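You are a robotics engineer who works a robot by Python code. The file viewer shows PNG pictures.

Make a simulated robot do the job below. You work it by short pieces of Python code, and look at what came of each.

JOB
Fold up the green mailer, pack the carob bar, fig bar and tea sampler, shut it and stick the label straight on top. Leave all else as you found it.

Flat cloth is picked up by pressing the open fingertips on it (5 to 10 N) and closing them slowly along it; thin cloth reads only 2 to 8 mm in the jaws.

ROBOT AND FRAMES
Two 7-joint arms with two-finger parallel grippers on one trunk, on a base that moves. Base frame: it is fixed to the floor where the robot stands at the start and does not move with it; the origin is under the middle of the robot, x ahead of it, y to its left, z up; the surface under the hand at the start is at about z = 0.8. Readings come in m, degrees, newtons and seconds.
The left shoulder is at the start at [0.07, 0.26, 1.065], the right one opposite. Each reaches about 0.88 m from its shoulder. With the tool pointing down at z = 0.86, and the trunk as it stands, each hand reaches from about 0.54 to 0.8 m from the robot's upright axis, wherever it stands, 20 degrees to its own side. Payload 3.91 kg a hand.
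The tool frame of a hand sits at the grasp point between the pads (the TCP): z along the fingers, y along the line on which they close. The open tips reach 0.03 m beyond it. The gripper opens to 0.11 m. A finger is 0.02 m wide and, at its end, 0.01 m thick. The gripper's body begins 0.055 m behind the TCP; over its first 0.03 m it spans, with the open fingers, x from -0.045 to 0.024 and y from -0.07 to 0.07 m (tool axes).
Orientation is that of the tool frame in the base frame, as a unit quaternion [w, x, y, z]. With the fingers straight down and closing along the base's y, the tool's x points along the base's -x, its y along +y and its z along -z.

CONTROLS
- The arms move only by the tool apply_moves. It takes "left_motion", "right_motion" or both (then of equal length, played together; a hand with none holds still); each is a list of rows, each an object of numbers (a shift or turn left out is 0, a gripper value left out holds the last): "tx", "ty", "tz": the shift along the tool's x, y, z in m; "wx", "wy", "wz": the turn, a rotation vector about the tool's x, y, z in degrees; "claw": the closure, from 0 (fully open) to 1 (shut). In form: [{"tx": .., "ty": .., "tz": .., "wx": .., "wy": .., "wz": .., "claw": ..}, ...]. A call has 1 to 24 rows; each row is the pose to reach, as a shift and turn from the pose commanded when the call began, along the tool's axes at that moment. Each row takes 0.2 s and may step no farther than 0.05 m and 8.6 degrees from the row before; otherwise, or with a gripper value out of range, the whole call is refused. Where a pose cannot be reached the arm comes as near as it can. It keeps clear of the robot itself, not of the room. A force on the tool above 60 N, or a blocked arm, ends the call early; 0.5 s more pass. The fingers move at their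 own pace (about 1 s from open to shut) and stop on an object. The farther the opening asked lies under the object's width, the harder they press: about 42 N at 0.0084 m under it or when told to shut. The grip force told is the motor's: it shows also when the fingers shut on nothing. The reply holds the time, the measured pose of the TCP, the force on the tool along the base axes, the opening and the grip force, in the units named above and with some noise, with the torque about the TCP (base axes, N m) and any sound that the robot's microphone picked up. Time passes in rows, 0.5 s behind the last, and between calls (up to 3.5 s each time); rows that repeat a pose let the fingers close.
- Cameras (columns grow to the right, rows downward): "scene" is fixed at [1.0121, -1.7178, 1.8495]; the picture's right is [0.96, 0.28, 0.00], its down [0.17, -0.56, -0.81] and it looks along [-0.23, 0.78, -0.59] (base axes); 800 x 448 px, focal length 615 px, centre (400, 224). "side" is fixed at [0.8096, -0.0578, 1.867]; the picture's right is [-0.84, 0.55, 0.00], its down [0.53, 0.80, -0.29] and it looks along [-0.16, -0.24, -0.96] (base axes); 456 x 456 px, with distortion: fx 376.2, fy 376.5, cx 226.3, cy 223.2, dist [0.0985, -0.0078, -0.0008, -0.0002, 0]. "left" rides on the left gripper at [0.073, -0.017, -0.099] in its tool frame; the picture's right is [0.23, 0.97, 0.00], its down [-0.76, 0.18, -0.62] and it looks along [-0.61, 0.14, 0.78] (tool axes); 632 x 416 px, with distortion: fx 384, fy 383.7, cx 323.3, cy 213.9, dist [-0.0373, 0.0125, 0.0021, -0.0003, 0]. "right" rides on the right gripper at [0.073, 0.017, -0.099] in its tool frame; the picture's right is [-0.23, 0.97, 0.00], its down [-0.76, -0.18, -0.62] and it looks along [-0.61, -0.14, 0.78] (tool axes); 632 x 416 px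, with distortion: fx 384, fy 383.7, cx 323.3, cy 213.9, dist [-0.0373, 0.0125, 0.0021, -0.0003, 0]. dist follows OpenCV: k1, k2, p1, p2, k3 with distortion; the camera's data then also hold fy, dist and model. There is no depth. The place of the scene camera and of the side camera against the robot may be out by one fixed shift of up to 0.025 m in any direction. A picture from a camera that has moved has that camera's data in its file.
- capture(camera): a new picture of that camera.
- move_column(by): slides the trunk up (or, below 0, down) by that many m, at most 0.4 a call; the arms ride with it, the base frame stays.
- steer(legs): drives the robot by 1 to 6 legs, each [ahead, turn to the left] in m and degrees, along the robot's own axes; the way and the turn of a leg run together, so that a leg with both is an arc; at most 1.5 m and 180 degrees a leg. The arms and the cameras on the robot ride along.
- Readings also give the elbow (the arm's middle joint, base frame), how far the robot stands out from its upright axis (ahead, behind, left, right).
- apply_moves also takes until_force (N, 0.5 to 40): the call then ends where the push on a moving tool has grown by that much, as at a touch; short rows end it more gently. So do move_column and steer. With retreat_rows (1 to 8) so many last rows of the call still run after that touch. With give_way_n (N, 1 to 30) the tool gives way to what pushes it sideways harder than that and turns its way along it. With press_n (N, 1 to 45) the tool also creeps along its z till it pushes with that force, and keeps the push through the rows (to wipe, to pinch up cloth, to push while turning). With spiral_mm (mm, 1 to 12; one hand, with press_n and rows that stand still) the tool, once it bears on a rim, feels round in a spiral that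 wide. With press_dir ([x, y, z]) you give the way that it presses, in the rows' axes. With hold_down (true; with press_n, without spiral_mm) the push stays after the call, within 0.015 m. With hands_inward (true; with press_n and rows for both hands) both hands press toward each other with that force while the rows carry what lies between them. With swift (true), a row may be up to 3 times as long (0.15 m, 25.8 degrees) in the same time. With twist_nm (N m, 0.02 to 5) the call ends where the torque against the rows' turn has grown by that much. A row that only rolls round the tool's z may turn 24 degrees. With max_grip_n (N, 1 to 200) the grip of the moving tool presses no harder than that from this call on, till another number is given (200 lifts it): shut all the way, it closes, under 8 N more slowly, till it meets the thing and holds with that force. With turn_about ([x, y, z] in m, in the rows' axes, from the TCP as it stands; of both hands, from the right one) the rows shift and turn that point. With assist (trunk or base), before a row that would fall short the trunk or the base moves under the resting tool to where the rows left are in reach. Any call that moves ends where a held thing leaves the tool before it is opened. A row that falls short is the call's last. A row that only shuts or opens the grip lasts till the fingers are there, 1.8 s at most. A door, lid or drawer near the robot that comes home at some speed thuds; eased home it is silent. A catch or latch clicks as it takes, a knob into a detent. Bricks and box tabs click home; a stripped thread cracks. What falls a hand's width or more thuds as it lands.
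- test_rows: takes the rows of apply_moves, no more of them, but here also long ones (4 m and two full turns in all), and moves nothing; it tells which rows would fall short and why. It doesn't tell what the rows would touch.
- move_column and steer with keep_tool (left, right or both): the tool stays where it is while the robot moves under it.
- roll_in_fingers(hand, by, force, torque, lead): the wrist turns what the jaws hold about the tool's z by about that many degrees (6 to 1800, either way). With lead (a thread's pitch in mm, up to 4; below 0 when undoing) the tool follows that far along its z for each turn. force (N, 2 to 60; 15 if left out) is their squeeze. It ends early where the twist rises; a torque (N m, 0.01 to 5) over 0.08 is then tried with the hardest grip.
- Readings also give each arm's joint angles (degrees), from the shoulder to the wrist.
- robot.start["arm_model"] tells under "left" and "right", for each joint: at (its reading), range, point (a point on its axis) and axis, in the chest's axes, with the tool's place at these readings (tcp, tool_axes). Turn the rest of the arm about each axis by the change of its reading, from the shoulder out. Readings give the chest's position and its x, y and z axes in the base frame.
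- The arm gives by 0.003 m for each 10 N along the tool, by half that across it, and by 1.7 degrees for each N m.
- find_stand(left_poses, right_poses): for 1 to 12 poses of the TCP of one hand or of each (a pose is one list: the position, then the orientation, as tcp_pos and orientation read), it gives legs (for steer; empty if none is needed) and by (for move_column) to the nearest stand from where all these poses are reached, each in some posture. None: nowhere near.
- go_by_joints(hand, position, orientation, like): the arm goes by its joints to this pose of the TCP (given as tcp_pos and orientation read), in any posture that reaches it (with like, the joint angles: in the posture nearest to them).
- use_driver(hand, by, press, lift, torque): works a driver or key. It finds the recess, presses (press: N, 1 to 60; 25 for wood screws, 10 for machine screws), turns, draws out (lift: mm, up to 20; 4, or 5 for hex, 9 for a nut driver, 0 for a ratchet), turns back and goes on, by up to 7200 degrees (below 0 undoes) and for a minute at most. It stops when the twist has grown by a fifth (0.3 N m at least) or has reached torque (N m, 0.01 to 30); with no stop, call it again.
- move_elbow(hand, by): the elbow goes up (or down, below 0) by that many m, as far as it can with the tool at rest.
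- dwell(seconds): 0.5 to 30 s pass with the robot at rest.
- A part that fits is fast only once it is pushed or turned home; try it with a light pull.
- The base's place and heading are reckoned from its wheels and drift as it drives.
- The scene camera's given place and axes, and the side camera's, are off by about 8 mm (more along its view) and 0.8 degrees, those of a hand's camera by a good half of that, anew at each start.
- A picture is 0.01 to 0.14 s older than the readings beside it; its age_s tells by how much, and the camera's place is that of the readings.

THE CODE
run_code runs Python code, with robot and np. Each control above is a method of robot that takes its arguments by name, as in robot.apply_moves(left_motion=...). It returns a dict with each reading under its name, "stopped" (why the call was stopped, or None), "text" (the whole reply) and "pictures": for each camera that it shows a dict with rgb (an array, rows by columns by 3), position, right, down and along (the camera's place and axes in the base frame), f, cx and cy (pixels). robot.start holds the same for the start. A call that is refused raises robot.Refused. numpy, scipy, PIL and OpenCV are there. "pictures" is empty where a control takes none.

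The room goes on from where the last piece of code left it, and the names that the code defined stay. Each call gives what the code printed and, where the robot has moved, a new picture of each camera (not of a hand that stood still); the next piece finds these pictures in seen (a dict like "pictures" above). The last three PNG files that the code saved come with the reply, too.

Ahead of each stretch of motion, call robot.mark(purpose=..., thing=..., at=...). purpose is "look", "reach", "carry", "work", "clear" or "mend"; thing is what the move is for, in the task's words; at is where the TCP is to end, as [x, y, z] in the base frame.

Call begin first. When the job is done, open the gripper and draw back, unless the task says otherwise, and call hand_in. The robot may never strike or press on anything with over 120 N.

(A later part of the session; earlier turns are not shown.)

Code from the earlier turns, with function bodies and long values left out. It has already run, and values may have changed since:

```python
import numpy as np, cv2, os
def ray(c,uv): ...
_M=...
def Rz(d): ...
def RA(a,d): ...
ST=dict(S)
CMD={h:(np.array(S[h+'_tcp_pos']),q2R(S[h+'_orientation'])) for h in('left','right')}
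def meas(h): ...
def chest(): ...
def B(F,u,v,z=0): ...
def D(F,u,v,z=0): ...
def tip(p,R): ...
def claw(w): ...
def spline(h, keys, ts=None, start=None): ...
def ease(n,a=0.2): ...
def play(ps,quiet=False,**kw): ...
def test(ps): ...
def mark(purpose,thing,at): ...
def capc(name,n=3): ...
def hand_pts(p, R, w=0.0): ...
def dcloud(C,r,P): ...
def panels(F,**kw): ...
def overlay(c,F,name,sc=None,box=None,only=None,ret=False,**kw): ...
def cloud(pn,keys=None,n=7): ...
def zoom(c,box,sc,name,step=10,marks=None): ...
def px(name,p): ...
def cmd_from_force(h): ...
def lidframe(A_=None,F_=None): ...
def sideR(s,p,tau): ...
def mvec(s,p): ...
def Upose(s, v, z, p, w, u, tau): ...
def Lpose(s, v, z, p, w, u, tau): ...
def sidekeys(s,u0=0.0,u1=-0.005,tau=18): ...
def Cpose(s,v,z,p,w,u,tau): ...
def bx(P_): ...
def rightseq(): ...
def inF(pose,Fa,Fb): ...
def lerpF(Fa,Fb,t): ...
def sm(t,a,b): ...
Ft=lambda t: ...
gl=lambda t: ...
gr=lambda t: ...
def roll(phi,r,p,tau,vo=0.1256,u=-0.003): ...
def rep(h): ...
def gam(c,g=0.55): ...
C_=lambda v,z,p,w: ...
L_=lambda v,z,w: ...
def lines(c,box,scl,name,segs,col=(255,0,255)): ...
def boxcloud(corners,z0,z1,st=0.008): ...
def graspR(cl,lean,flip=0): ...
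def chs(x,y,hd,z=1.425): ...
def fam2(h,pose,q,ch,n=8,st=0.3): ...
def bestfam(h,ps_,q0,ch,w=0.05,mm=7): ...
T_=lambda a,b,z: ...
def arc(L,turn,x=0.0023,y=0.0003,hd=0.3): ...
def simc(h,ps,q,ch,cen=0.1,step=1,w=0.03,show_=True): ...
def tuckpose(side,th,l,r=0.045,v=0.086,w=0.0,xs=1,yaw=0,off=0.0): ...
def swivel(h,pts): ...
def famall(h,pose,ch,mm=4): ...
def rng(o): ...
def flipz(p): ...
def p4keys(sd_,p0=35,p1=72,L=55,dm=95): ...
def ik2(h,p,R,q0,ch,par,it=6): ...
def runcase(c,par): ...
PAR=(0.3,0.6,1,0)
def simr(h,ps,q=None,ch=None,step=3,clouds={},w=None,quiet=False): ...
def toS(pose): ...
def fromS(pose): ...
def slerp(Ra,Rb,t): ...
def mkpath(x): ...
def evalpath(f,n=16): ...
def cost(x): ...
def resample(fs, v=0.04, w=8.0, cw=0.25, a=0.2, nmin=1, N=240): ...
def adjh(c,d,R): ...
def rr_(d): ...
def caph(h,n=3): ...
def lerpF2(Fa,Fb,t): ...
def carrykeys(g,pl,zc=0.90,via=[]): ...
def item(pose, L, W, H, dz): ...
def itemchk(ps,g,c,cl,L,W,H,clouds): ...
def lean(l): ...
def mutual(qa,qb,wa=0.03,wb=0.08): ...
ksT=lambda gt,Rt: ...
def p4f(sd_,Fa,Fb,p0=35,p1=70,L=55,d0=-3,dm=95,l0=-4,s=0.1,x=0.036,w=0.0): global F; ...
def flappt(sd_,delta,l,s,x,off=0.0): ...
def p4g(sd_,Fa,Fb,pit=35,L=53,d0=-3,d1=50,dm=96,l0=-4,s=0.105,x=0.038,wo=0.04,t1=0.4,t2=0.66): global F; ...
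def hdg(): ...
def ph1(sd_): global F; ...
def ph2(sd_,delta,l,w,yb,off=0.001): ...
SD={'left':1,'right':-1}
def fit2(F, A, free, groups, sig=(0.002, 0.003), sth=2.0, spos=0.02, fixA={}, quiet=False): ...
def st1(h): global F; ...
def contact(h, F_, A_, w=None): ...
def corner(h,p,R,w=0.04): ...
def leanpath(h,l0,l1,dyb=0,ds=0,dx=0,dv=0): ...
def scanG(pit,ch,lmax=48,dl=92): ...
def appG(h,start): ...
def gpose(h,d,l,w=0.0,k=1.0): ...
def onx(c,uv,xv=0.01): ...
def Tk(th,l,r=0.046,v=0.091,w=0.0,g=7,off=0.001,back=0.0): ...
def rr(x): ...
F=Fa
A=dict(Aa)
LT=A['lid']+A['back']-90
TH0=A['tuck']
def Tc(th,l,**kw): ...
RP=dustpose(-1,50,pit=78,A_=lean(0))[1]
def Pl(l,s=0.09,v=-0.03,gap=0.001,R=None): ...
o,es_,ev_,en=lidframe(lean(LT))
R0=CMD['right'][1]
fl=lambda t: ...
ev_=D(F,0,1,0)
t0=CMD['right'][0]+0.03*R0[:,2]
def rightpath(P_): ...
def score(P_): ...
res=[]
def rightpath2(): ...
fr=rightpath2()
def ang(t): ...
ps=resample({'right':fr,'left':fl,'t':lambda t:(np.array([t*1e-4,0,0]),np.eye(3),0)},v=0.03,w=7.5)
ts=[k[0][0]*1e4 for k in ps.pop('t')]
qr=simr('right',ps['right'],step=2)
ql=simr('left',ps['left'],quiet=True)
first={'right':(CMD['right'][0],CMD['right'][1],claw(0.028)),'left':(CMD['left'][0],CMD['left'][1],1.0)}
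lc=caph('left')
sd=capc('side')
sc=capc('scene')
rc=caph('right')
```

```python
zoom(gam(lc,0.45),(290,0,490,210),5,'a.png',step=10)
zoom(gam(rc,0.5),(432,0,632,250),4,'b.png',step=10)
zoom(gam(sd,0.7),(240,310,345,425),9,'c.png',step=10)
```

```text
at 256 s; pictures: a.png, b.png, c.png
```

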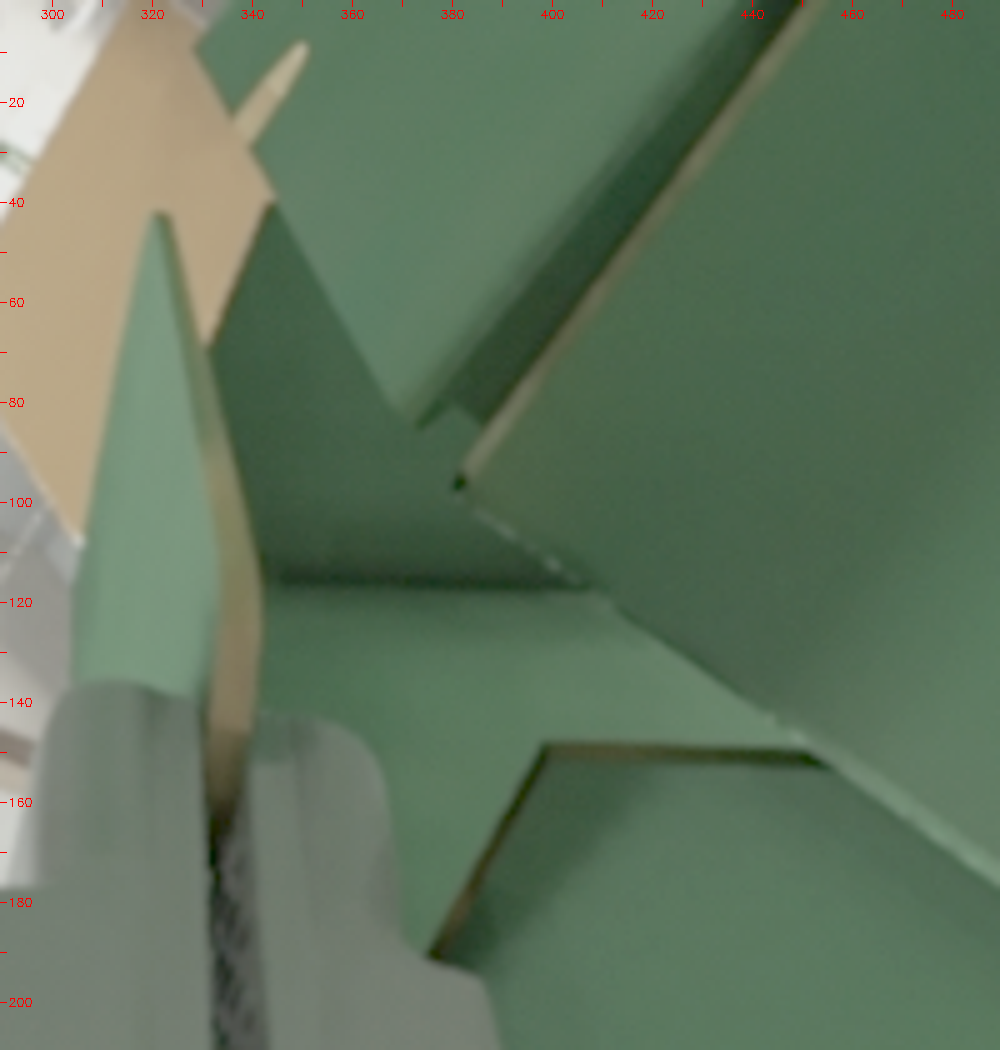

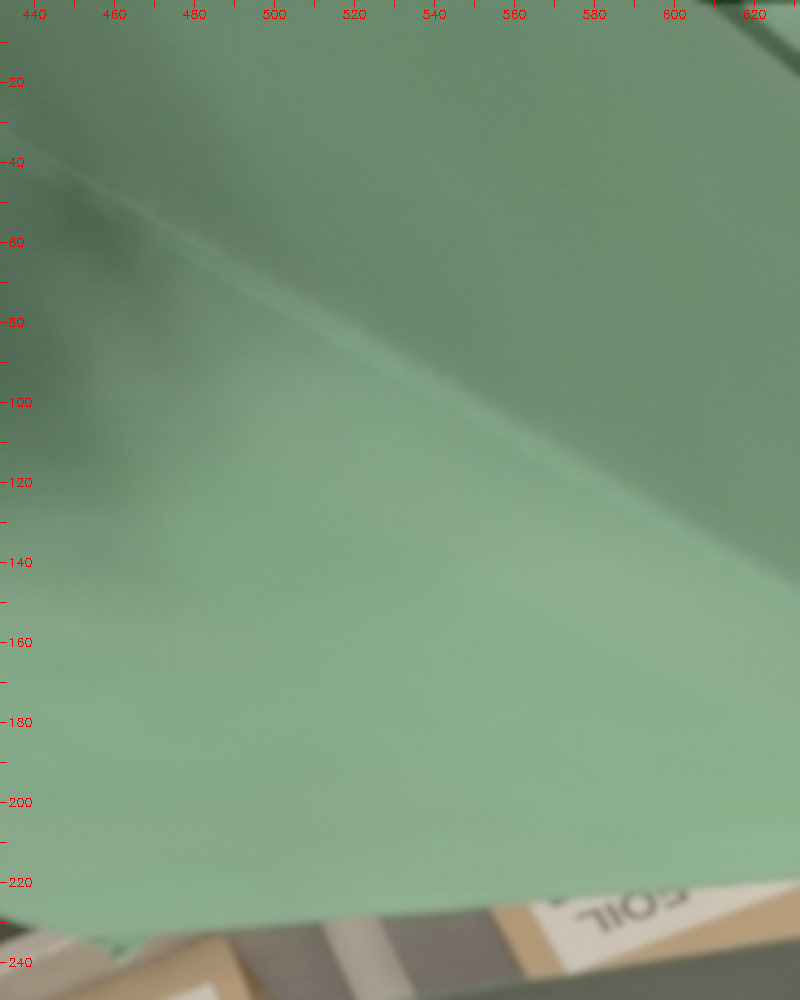

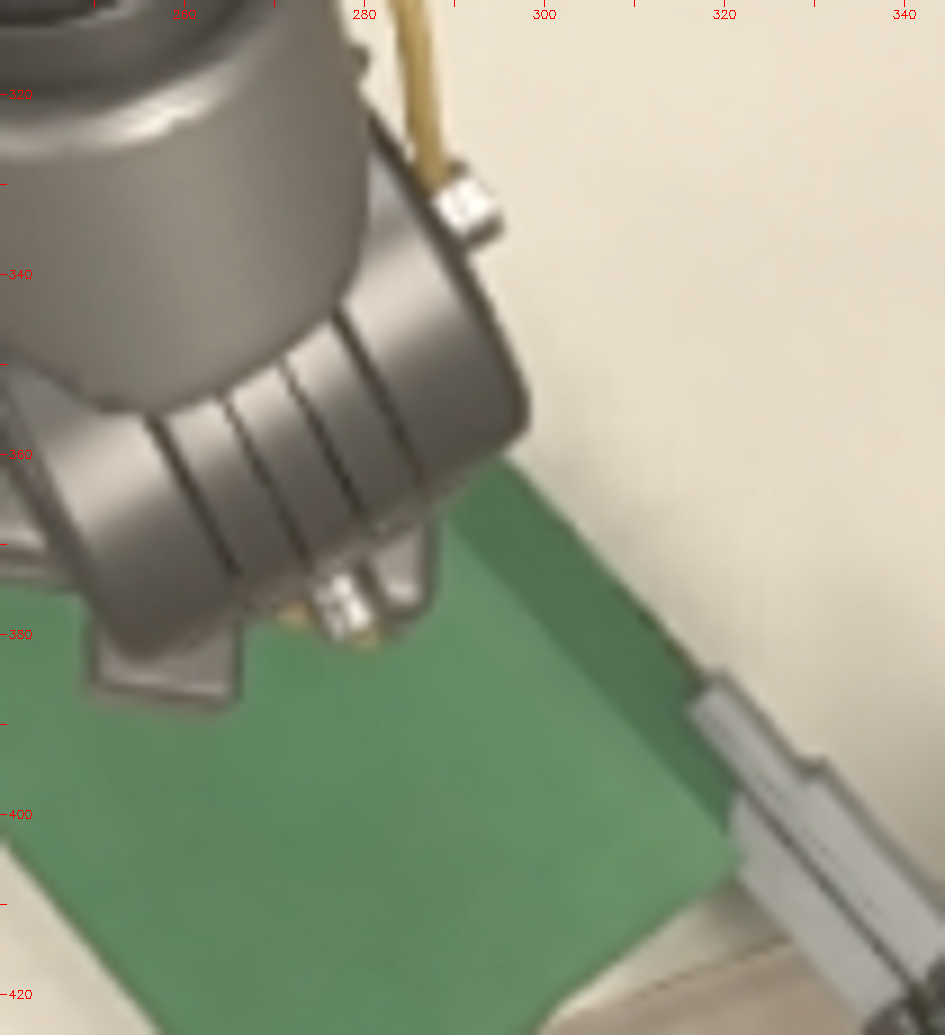

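```python
def onv(c,uv,v):
    t,d=ray(c,np.array(uv,float));t=bx(t);d=d[0]@F[1];return (t+d*(v-t[1])/d[1]).round(4)
P=lambda q:px('a.png',q)[1]
print('cam',bx(lc['position']))
print('front top-left outer',onv(lc,P((400,415)),0.1205),'ear',onv(lc,P((420,430)),0.1215),'left wall corner',onv(lc,P((460,485)),0.1245))
for v in (0.012,0.016,0.02): print('notch near',v,onv(lc,P((250,145)),v),'notch far outer',onv(lc,P((233,118)),-v))
print('front top far',onv(lc,P((195,48)),-0.1205))
print('tip far outer',onv(lc,P((153,213)),-0.09),'inner',onv(lc,P((168,215)),-0.09))
for v in(0.084,0.088,0.092): print('tip near outer',v,onv(lc,P((207,480)),v),'inner',onv(lc,P((247,480)),v))
print('dL5',onv(lc,P((545,748)),0.114),'dR5',onv(lc,P((272,205)),-0.114))
pn=panels(F,**A)
for k,i in(('front',2),('front',1),('tuck',4),('dL',5),('lid',2),('lid',3)): print(k,i,bx(pn[k][i]).round(4))
p,R=meas('left');print('tool x',R[:,0]@F[1],'y',R[:,1]@F[1],'z',R[:,2]@F[1])
```

```text
cam [-0.1078  0.2277  0.062 ]
front top-left outer [-0.0807  0.1205  0.0735] ear [-0.0796  0.1215  0.0735] left wall corner [-0.0768  0.1245  0.0743]
notch near 0.012 [-0.0827  0.012   0.072 ] notch far outer [-0.0831 -0.012   0.0718]
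notch near 0.016 [-0.0832  0.016   0.0718] notch far outer [-0.0827 -0.016   0.072 ]
notch near 0.02 [-0.0836  0.02    0.0716] notch far outer [-0.0823 -0.02    0.0721]
front top far [-0.083  -0.1205  0.0711]
tip far outer [-0.0778 -0.09    0.0928] inner [-0.0757 -0.09    0.0918]
tip near outer 0.084 [-0.0807  0.084   0.0892] inner [-0.0782  0.084   0.0876]
tip near outer 0.088 [-0.0814  0.088   0.0884] inner [-0.079   0.088   0.0868]
tip near outer 0.092 [-0.0822  0.092   0.0877] inner [-0.0798  0.092   0.0861]
dL5 [-0.0587  0.114   0.0857] dR5 [-0.0598 -0.114   0.0832]
front 2 [-0.0826  0.1215  0.074 ]
front 1 [-0.0826 -0.1215  0.074 ]
tuck 4 [-0.0756  0.088   0.0876]
dL 5 [-0.0592  0.1141  0.0816]
lid 2 [-0.0523  0.113   0.1515]
lid 3 [0.0819 0.113  0.074 ]
tool x [-0.3494  0.1187 -0.9294] y [ 0.9364  0.0081 -0.3509] z [-0.0341 -0.9929 -0.114 ]
at 256 s; pictures: none, as the robot has not moved
```

```python
def tl(b): return ((B(F,*b)-p)@R).round(4)
e1=tl(onv(lc,P((541,748)),0.1145));e2=tl(onv(lc,P((428,958)),0.1135));print(e1,e2)
for x_ in(0.01,0,-0.01): print(x_,(e1+(e2-e1)*(x_-e1[0])/(e2[0]-e1[0])).round(4))
print('model',tl(bx(pn['dL'][5])),tl(bx(pn['dL'][6])),'crease',tl(bx(pn['tuck'][7])))
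print('far side edge',onv(lc,P((118,340)),-0.108),onv(lc,P((85,520)),-0.108),'far crease',onv(lc,P((76,590)),-0.11))
print('lid right inner edge',onv(lc,P((280,578)),-0.113),onv(lc,P((560,590)),-0.113))
print('lid left outer edge',onv(lc,(415,299.5),0.1145),onv(lc,(630,299.5),0.1145))
print('rim outer',onv(lc,(450,149),0.1245),onv(lc,(630,279),0.1245))
print('near side edge outer',onv(lc,P((208,740)),0.108),'inner',onv(lc,P((250,740)),0.108))
def ony(c,uv,yv):
    t,v=ray(c,np.array(uv,float));t=(t-p)@R;v=v[0]@R;x_=t+v*(yv-t[1])/v[1];return x_.round(4),bx(p+R@x_).round(4)
for q_ in((153,213),(185,360),(207,480),(219,560),(216,640),(208,740)): print(q_,ony(lc,P(q_),-0.0012))
```

```text
[0.0198 0.0161 0.0095] [0.0031 0.0138 0.0085]
0.01 [0.01   0.0148 0.0089]
0 [0.     0.0134 0.0083]
-0.01 [-0.01    0.012   0.0077]
model [0.0236 0.0175 0.0103] [-0.0428  0.0063  0.0034] crease [-0.0445 -0.0006  0.0082]
far side edge [-0.07   -0.108   0.1143] [-0.0583 -0.108   0.143 ] far crease [-0.0526 -0.11    0.155 ]
lid right inner edge [-0.0224 -0.113   0.1338] [ 0.0218 -0.113   0.1075]
lid left outer edge [-0.0111  0.1145  0.1328] [0.0689 0.1145 0.0837]
rim outer [-0.0506  0.1245  0.0752] [0.0434 0.1245 0.0755]
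near side edge outer [-0.0755  0.108   0.0988] inner [-0.0731  0.108   0.0973]
(153, 213) (array([-0.0268, -0.0012,  0.3022]), array([-0.0691, -0.1818,  0.1017]))
(185, 360) (array([-0.0027, -0.0012,  0.14  ]), array([-0.072 , -0.0179,  0.0978]))
(207, 480) (array([ 0.0053, -0.0012,  0.0806]), array([-0.0727,  0.042 ,  0.0971]))
(219, 560) (array([ 0.0081, -0.0012,  0.0554]), array([-0.0729,  0.0673,  0.0974]))
(216, 640) (array([ 0.0062, -0.0012,  0.0439]), array([-0.0718,  0.0786,  0.1004]))
(208, 740) (array([ 0.0029, -0.0012,  0.0331]), array([-0.0703,  0.0889,  0.1047]))
at 256 s; pictures: none, as the robot has not moved
```

```python
def both(th0,th1,l0,l1,n,gap0=0.001,gap1=0.001):
    e=ease(n,0.3) if n>2 else np.linspace(0,1,n+1)[1:]
    return {'left':[Tc(th0+(th1-th0)*min(1,1.5*t),l0+(l1-l0)*t) for t in e],'right':[Pl(l0+(l1-l0)*t,gap=gap0+(gap1-gap0)*t) for t in e]}
ps=both(100,101.7,60,66,4)
for h in SD: simr(h,ps[h],quiet=True)
mark('work','tuck flap of the green mailer',ps['left'][-1][0])
r=play(ps);rep('left');rep('right')
A.update(tuck=101,lid=65+90-A['back'])
lc=caph('left');zoom(gam(lc,0.45),(280,0,480,210),5,'a.png',step=10)
```

```text
left min {'card': 0.554, 'table': 0.026, 'err': 0.0}
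right min {'card': 0.283, 'table': 0.124, 'err': 0.0}
t 257.0 stopped: None
left joints allow a turn about the tool's z of: [270.0, -170.0] | right joints allow a turn about the tool's z of: [90.0, -310.0]
left tip [0.6985 0.1331 0.8951] err [-1.7  2.9  1.5] 0.8 F [-0.3, 1.2, -0.1] T [-0.16, 0.26, 0.11] open 0.0017 41.8 q [43, 22, -105, 43, 18, 65, 67] elb [0.4706, 0.3893, 1.1575]
right tip [0.7912 0.0268 0.9218] err [ 1.3  2.9 -2.9] 0.1 F [0.9, -0.4, 3.0] T [-0.04, -0.03, -0.01] open 0.0001 0.0 q [80, 5, -122, 78, -46, -10, 125] elb [0.7204, -0.2145, 1.347]
left tipbox [-0.0709  0.0916  0.0921] F [-0.1  1.2 -0.1] w 0.0017 41.8
right tipbox [ 0.0033 -0.0283  0.1188] F [ 0.8 -0.5  3. ] w 0.0001 0.0
at 257 s; pictures: scene, right, left, side, a.png
```

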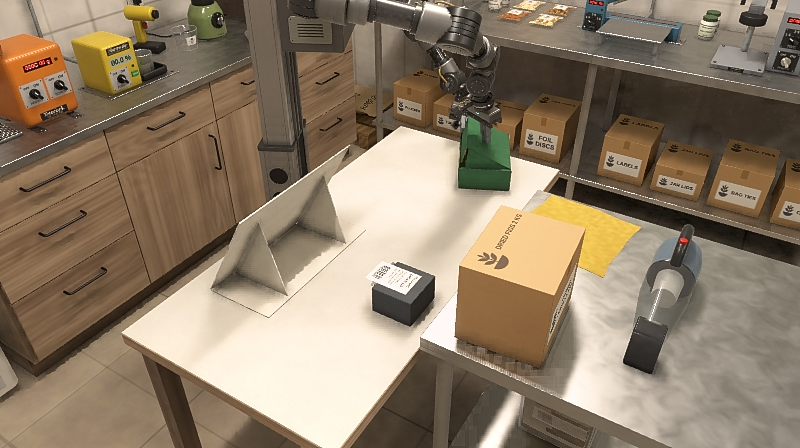

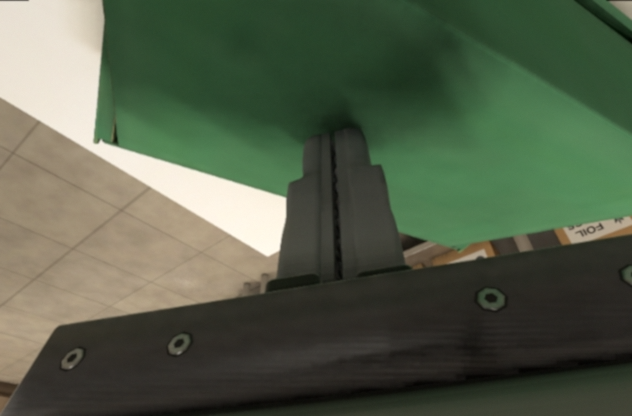

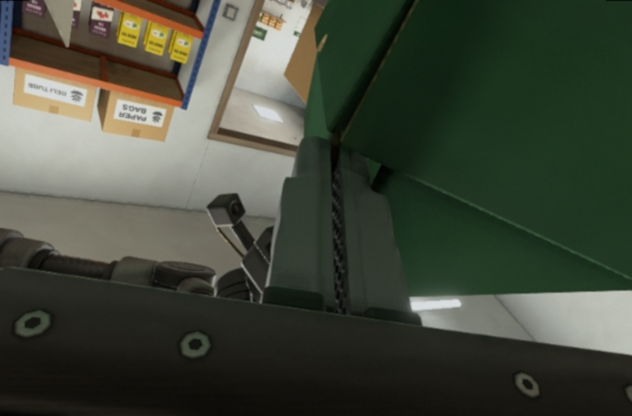

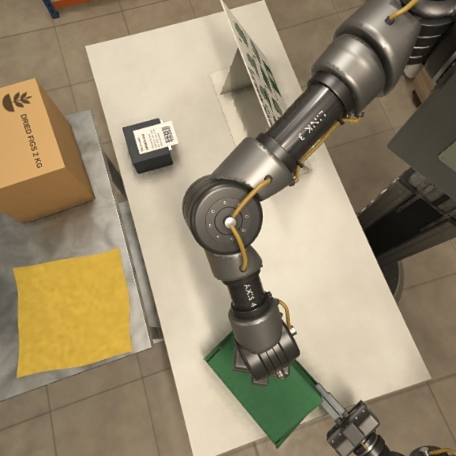

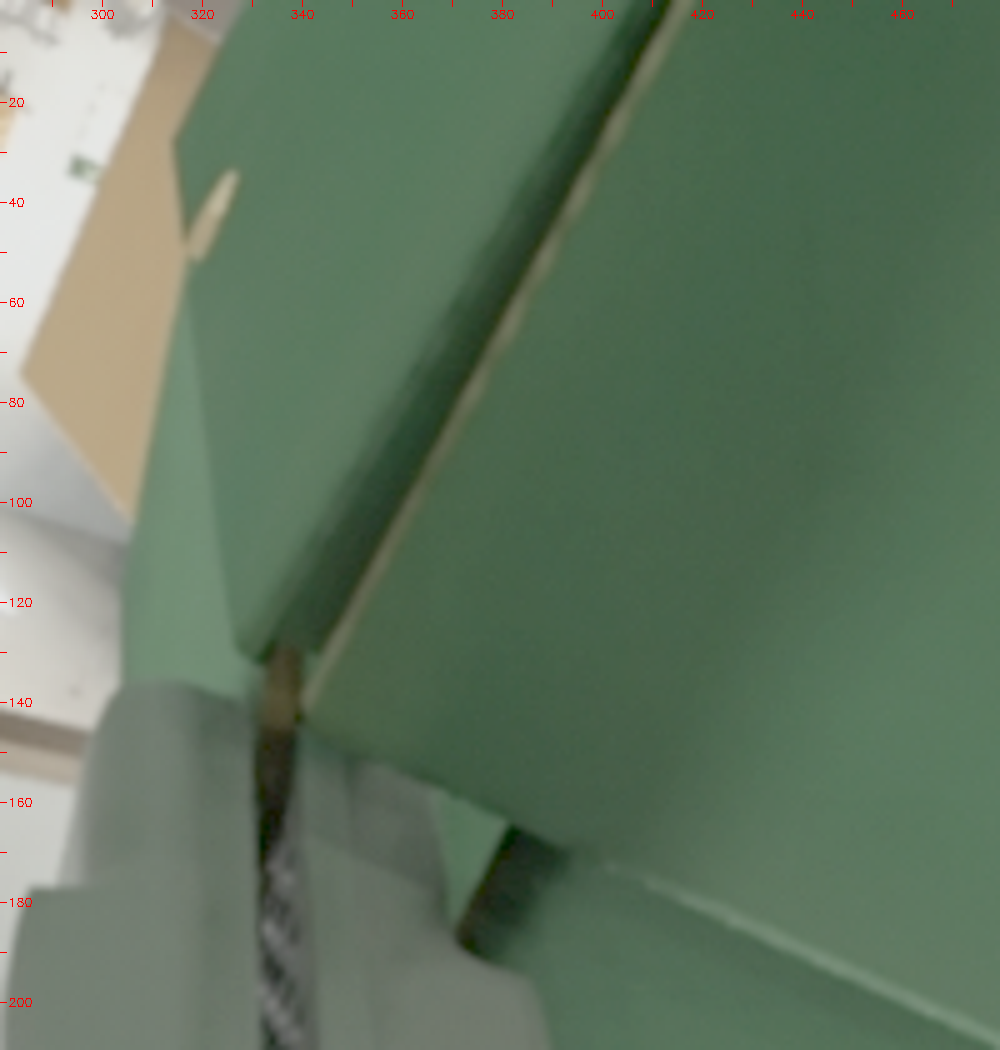

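```python
print('wall corner',onv(lc,P((237,648)),0.119),'far',onv(lc,P((174,145)),-0.12),'left wall corner',onv(lc,P((303,718)),0.1245))
ps=both(101.7,102,66,68.3,3)
r=play(ps);rep('left');rep('right')
A.update(tuck=101,lid=67.3+90-A['back'])
lc=caph('left');zoom(gam(lc,0.45),(280,0,480,210),5,'a.png',step=10)
rc=caph('right');zoom(gam(rc,0.5),(432,0,632,250),4,'b.png',step=10)
```

```text
wall corner [-0.0829  0.119   0.0748] far [-0.0841 -0.12    0.0729] left wall corner [-0.0788  0.1245  0.0753]
t 258.3 stopped: None
left joints allow a turn about the tool's z of: [260.0, -160.0] | right joints allow a turn about the tool's z of: [90.0, -310.0]
left tip [0.6994 0.1331 0.8902] err [-0.4  3.   2.9] 0.7 F [-0.2, 0.1, -0.2] T [-0.11, 0.23, 0.14] open 0.0017 41.4 q [42, 21, -105, 40, 18, 66, 65] elb [0.4663, 0.3806, 1.1502]
right tip [0.7894 0.0261 0.9187] err [ 1.4  2.4 -2.5] 0.2 F [0.2, -0.7, 3.0] T [0.01, 0.0, 0.04] open 0.0002 0.1 q [80, 5, -122, 77, -46, -10, 125] elb [0.723, -0.2096, 1.342]
left tipbox [-0.0701  0.0915  0.0872] F [-0.2  0.1 -0.2] w 0.0017 41.4
right tipbox [ 0.0013 -0.0288  0.1157] F [ 0.1 -0.7  3. ] w 0.0002 0.1
at 258 s; pictures: scene, right, left, side, a.png, b.png
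```

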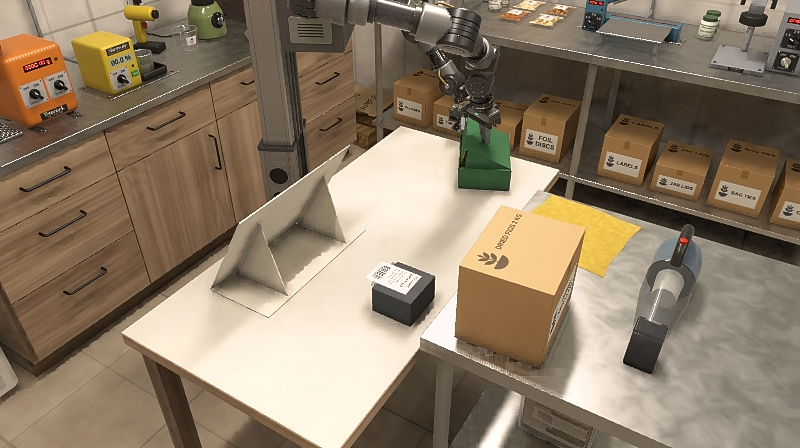

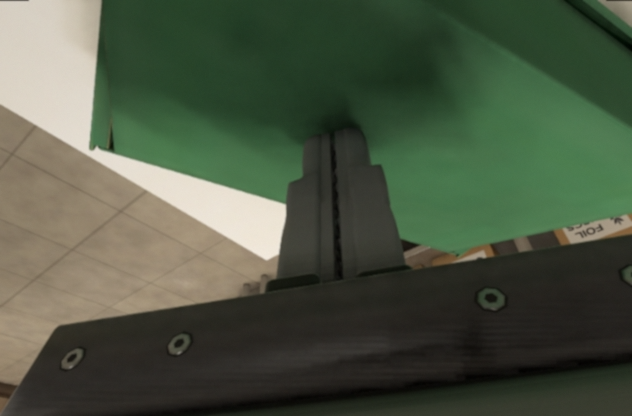

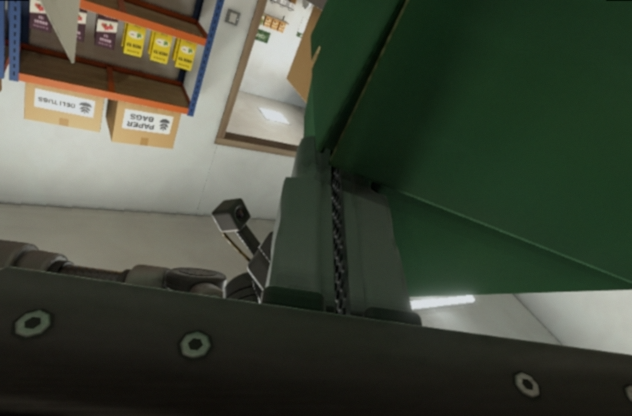

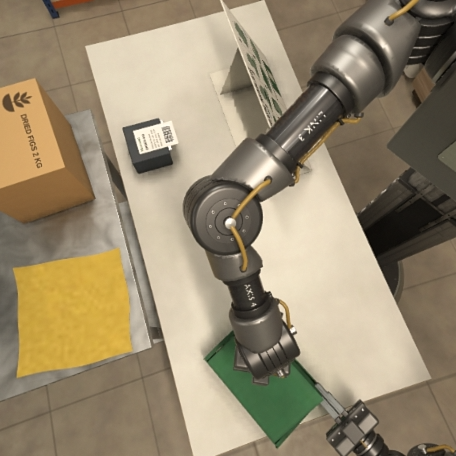

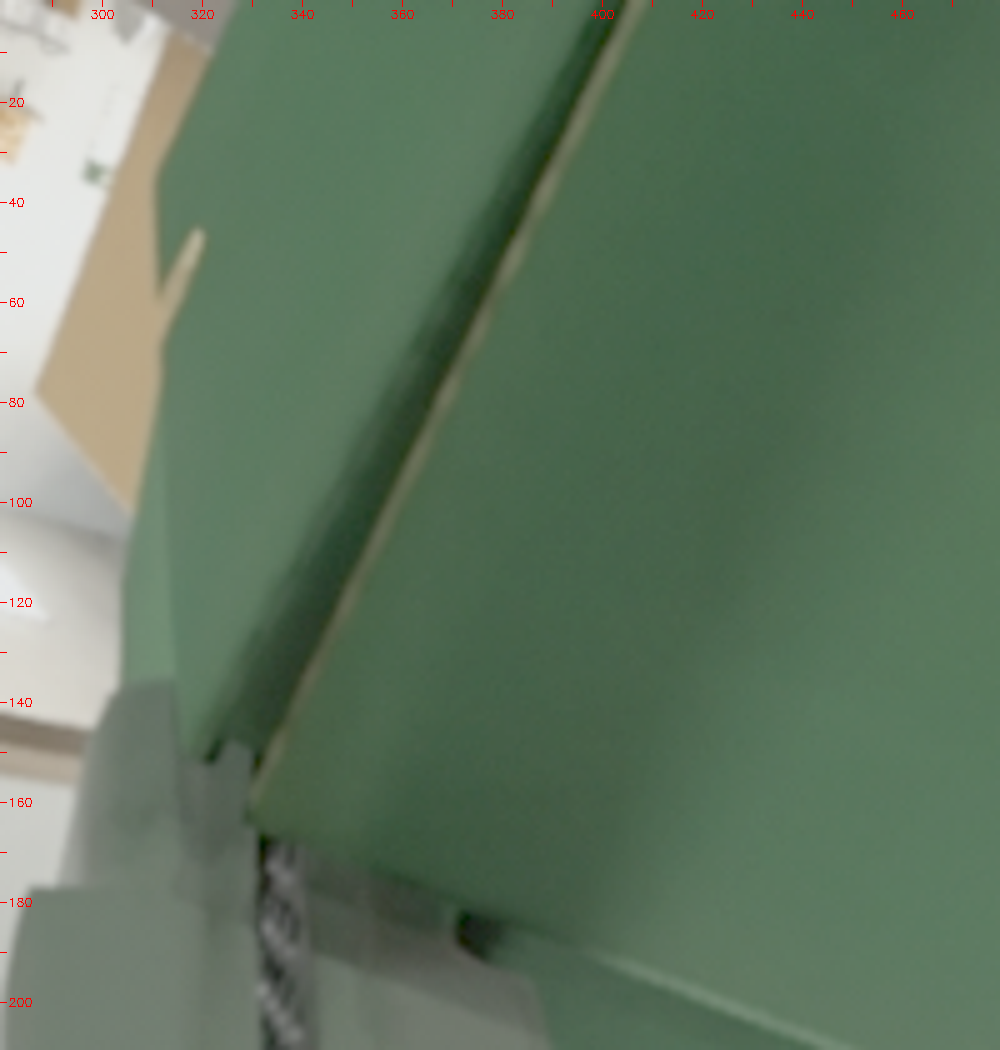

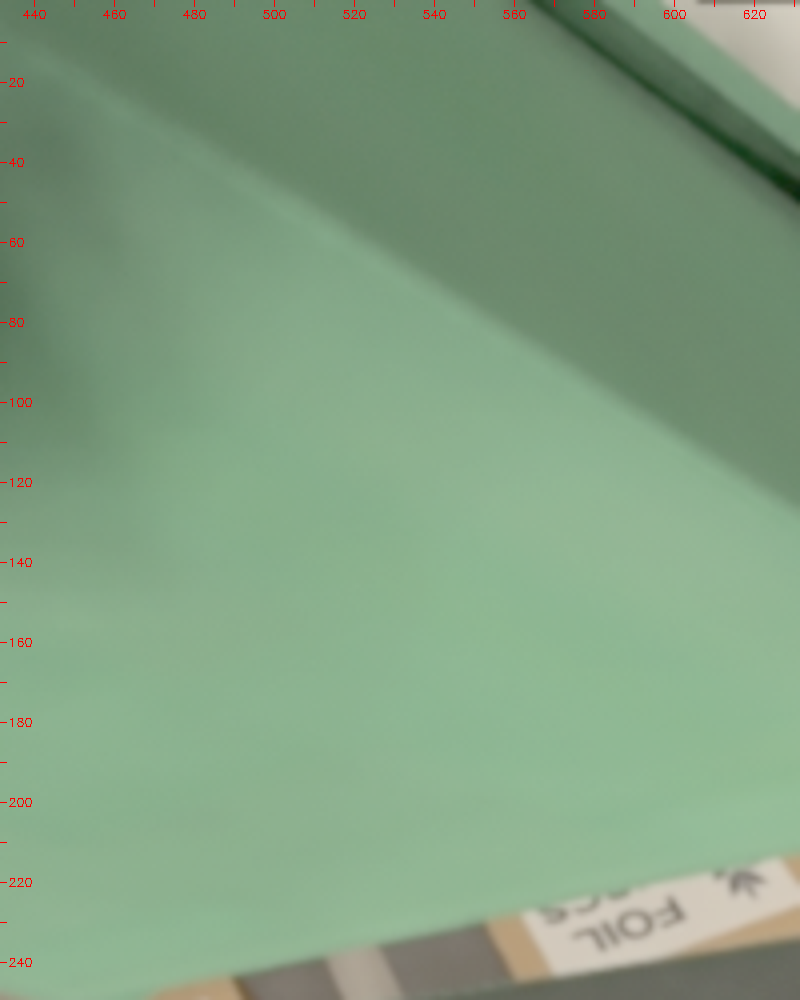

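```python
ps=both(102,101.5,68.3,69.6,2,0.001,0.0)
r=play(ps);rep('left');rep('right')
lc=caph('left');zoom(gam(lc,0.45),(280,0,480,210),5,'a.png',step=10)
rc=caph('right');zoom(gam(rc,0.5),(502,0,632,130),7,'b.png',step=10)
sc=capc('scene');zoom(gam(sc,0.7),(445,110,520,195),11,'c.png',step=10)
```

```text
t 259.1 stopped: None
left joints allow a turn about the tool's z of: [260.0, -160.0] | right joints allow a turn about the tool's z of: [140.0, -310.0]
left tip [0.6984 0.1327 0.8852] err [-0.9  2.6  1.3] 1.0 F [-1.2, 2.4, 0.9] T [-0.17, 0.2, 0.04] open 0.0017 41.5 q [42, 20, -104, 39, 19, 67, 64] elb [0.4664, 0.3782, 1.1467]
right tip [0.788  0.0262 0.9156] err [ 1.2  2.7 -2.6] 0.1 F [2.1, -1.4, 2.6] T [-0.03, -0.04, -0.03] open 0.0001 0.1 q [80, 5, -122, 77, -46, -10, 125] elb [0.7248, -0.2112, 1.3404]
left tipbox [-0.0711  0.0912  0.0822] F [-0.8  2.6  0.9] w 0.0017 41.5
right tipbox [-0.     -0.0285  0.1126] F [ 1.8 -1.7  2.6] w 0.0001 0.1
at 259 s; pictures: scene, side, a.png, b.png, c.png
```

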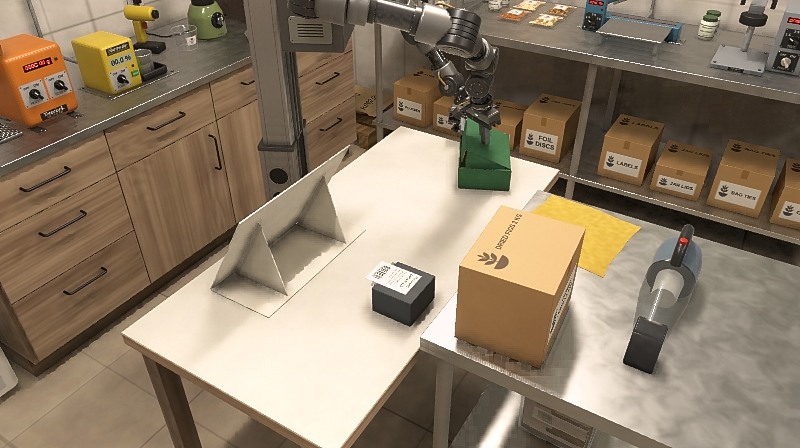

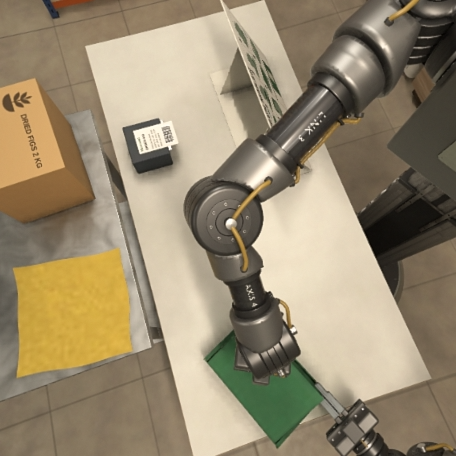

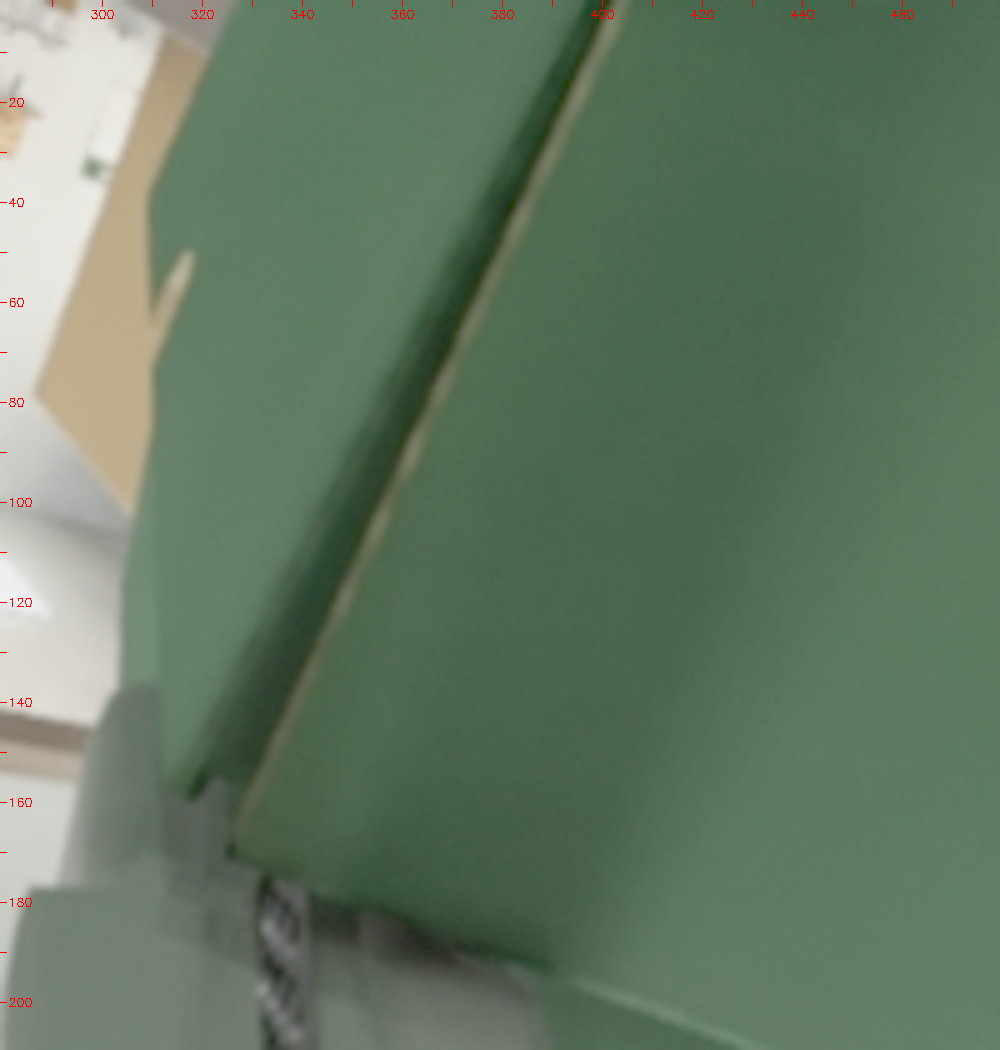

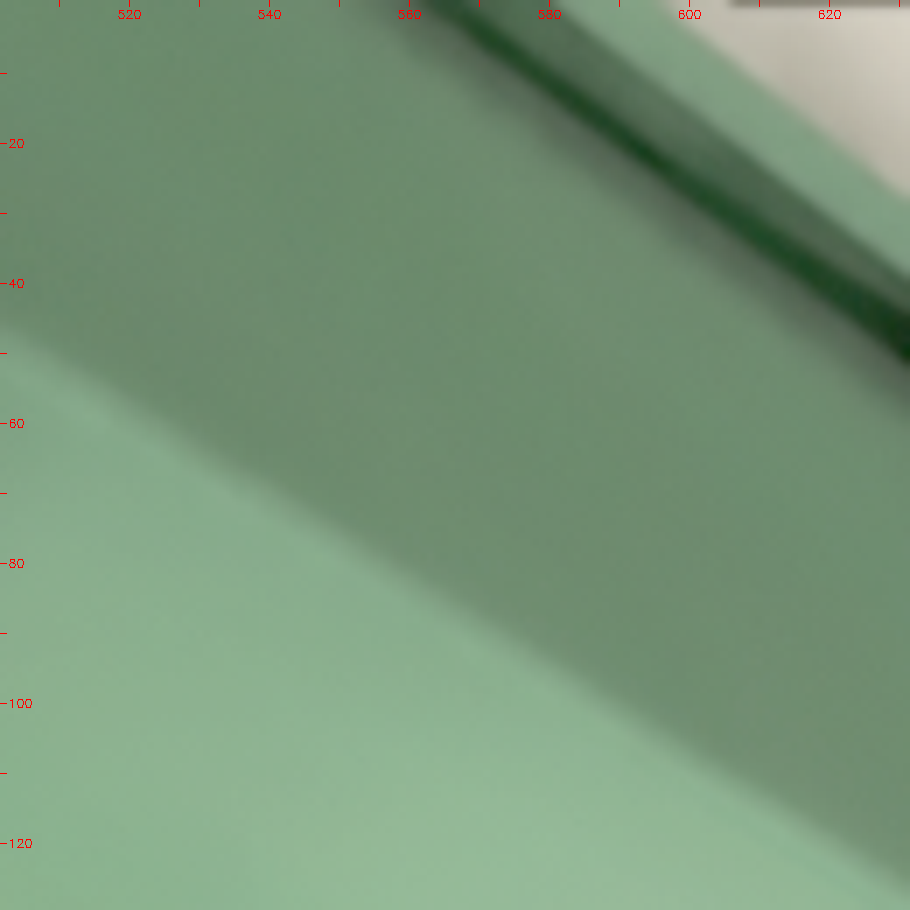

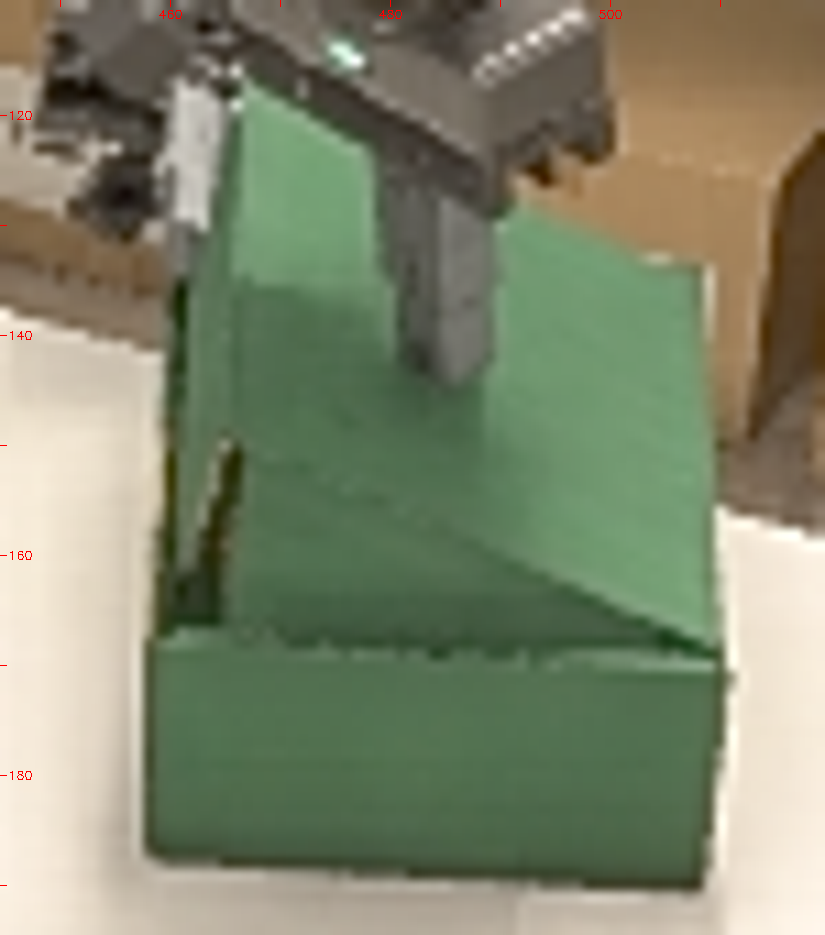

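```python
pL,RL=CMD['left']
kr=Pl(69.6,gap=-0.0015)
up=np.array([0,0,1.])
out=[(pL-0.0015*RL[:,1]+0.001*up-0.006*RL[:,2],RL,claw(0.009)),(pL-0.002*RL[:,1]+0.003*up-0.02*RL[:,2],RL,claw(0.009)),(pL-0.002*RL[:,1]+0.006*up-0.038*RL[:,2],RL,claw(0.009)),(pL-0.002*RL[:,1]+0.012*up-0.048*RL[:,2],RL,claw(0.009))]
simr('left',out,quiet=True)
mark('clear','tuck flap of the green mailer',out[-1][0])
r=play({'left':[(pL,RL,1.0),(pL,RL,claw(0.009)),(pL,RL,claw(0.009))]+out,'right':[kr]*7})
rep('left');rep('right')
lc=caph('left');zoom(gam(lc,0.45),(280,0,480,210),5,'a.png',step=10)
rc=caph('right');zoom(gam(rc,0.5),(502,0,632,130),7,'b.png',step=10)
sc=capc('scene');zoom(gam(sc,0.7),(445,110,520,195),11,'c.png',step=10)
```

```text
left min {'card': 0.557, 'table': 0.025, 'err': 0.0}
t 261.7 stopped: None
left joints allow a turn about the tool's z of: [270.0, -170.0] | right joints allow a turn about the tool's z of: [150.0, -310.0]
left tip [0.689  0.1789 0.9036] err [-1.3  2.   1.8] 0.4 F [0.6, -0.2, 0.5] T [0.0, 0.04, 0.0] open 0.0095 0.1 q [44, 27, -105, 45, 19, 68, 64] elb [0.4619, 0.4214, 1.1678]
right tip [0.7874 0.0272 0.9163] err [ 1.2  3.8 -0.5] 0.2 F [0.8, 0.2, 2.4] T [0.05, -0.03, -0.01] open 0.0002 0.0 q [79, 5, -122, 77, -46, -11, 125] elb [0.7251, -0.2117, 1.3399]
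left tipbox [-0.0729  0.1383  0.1006] F [ 0.6 -0.3  0.5] w 0.0095 0.1
right tipbox [-0.0004 -0.0274  0.1133] F [0.8 0.1 2.4] w 0.0002 0.0
at 262 s; pictures: scene, left, side, a.png, b.png, c.png
```

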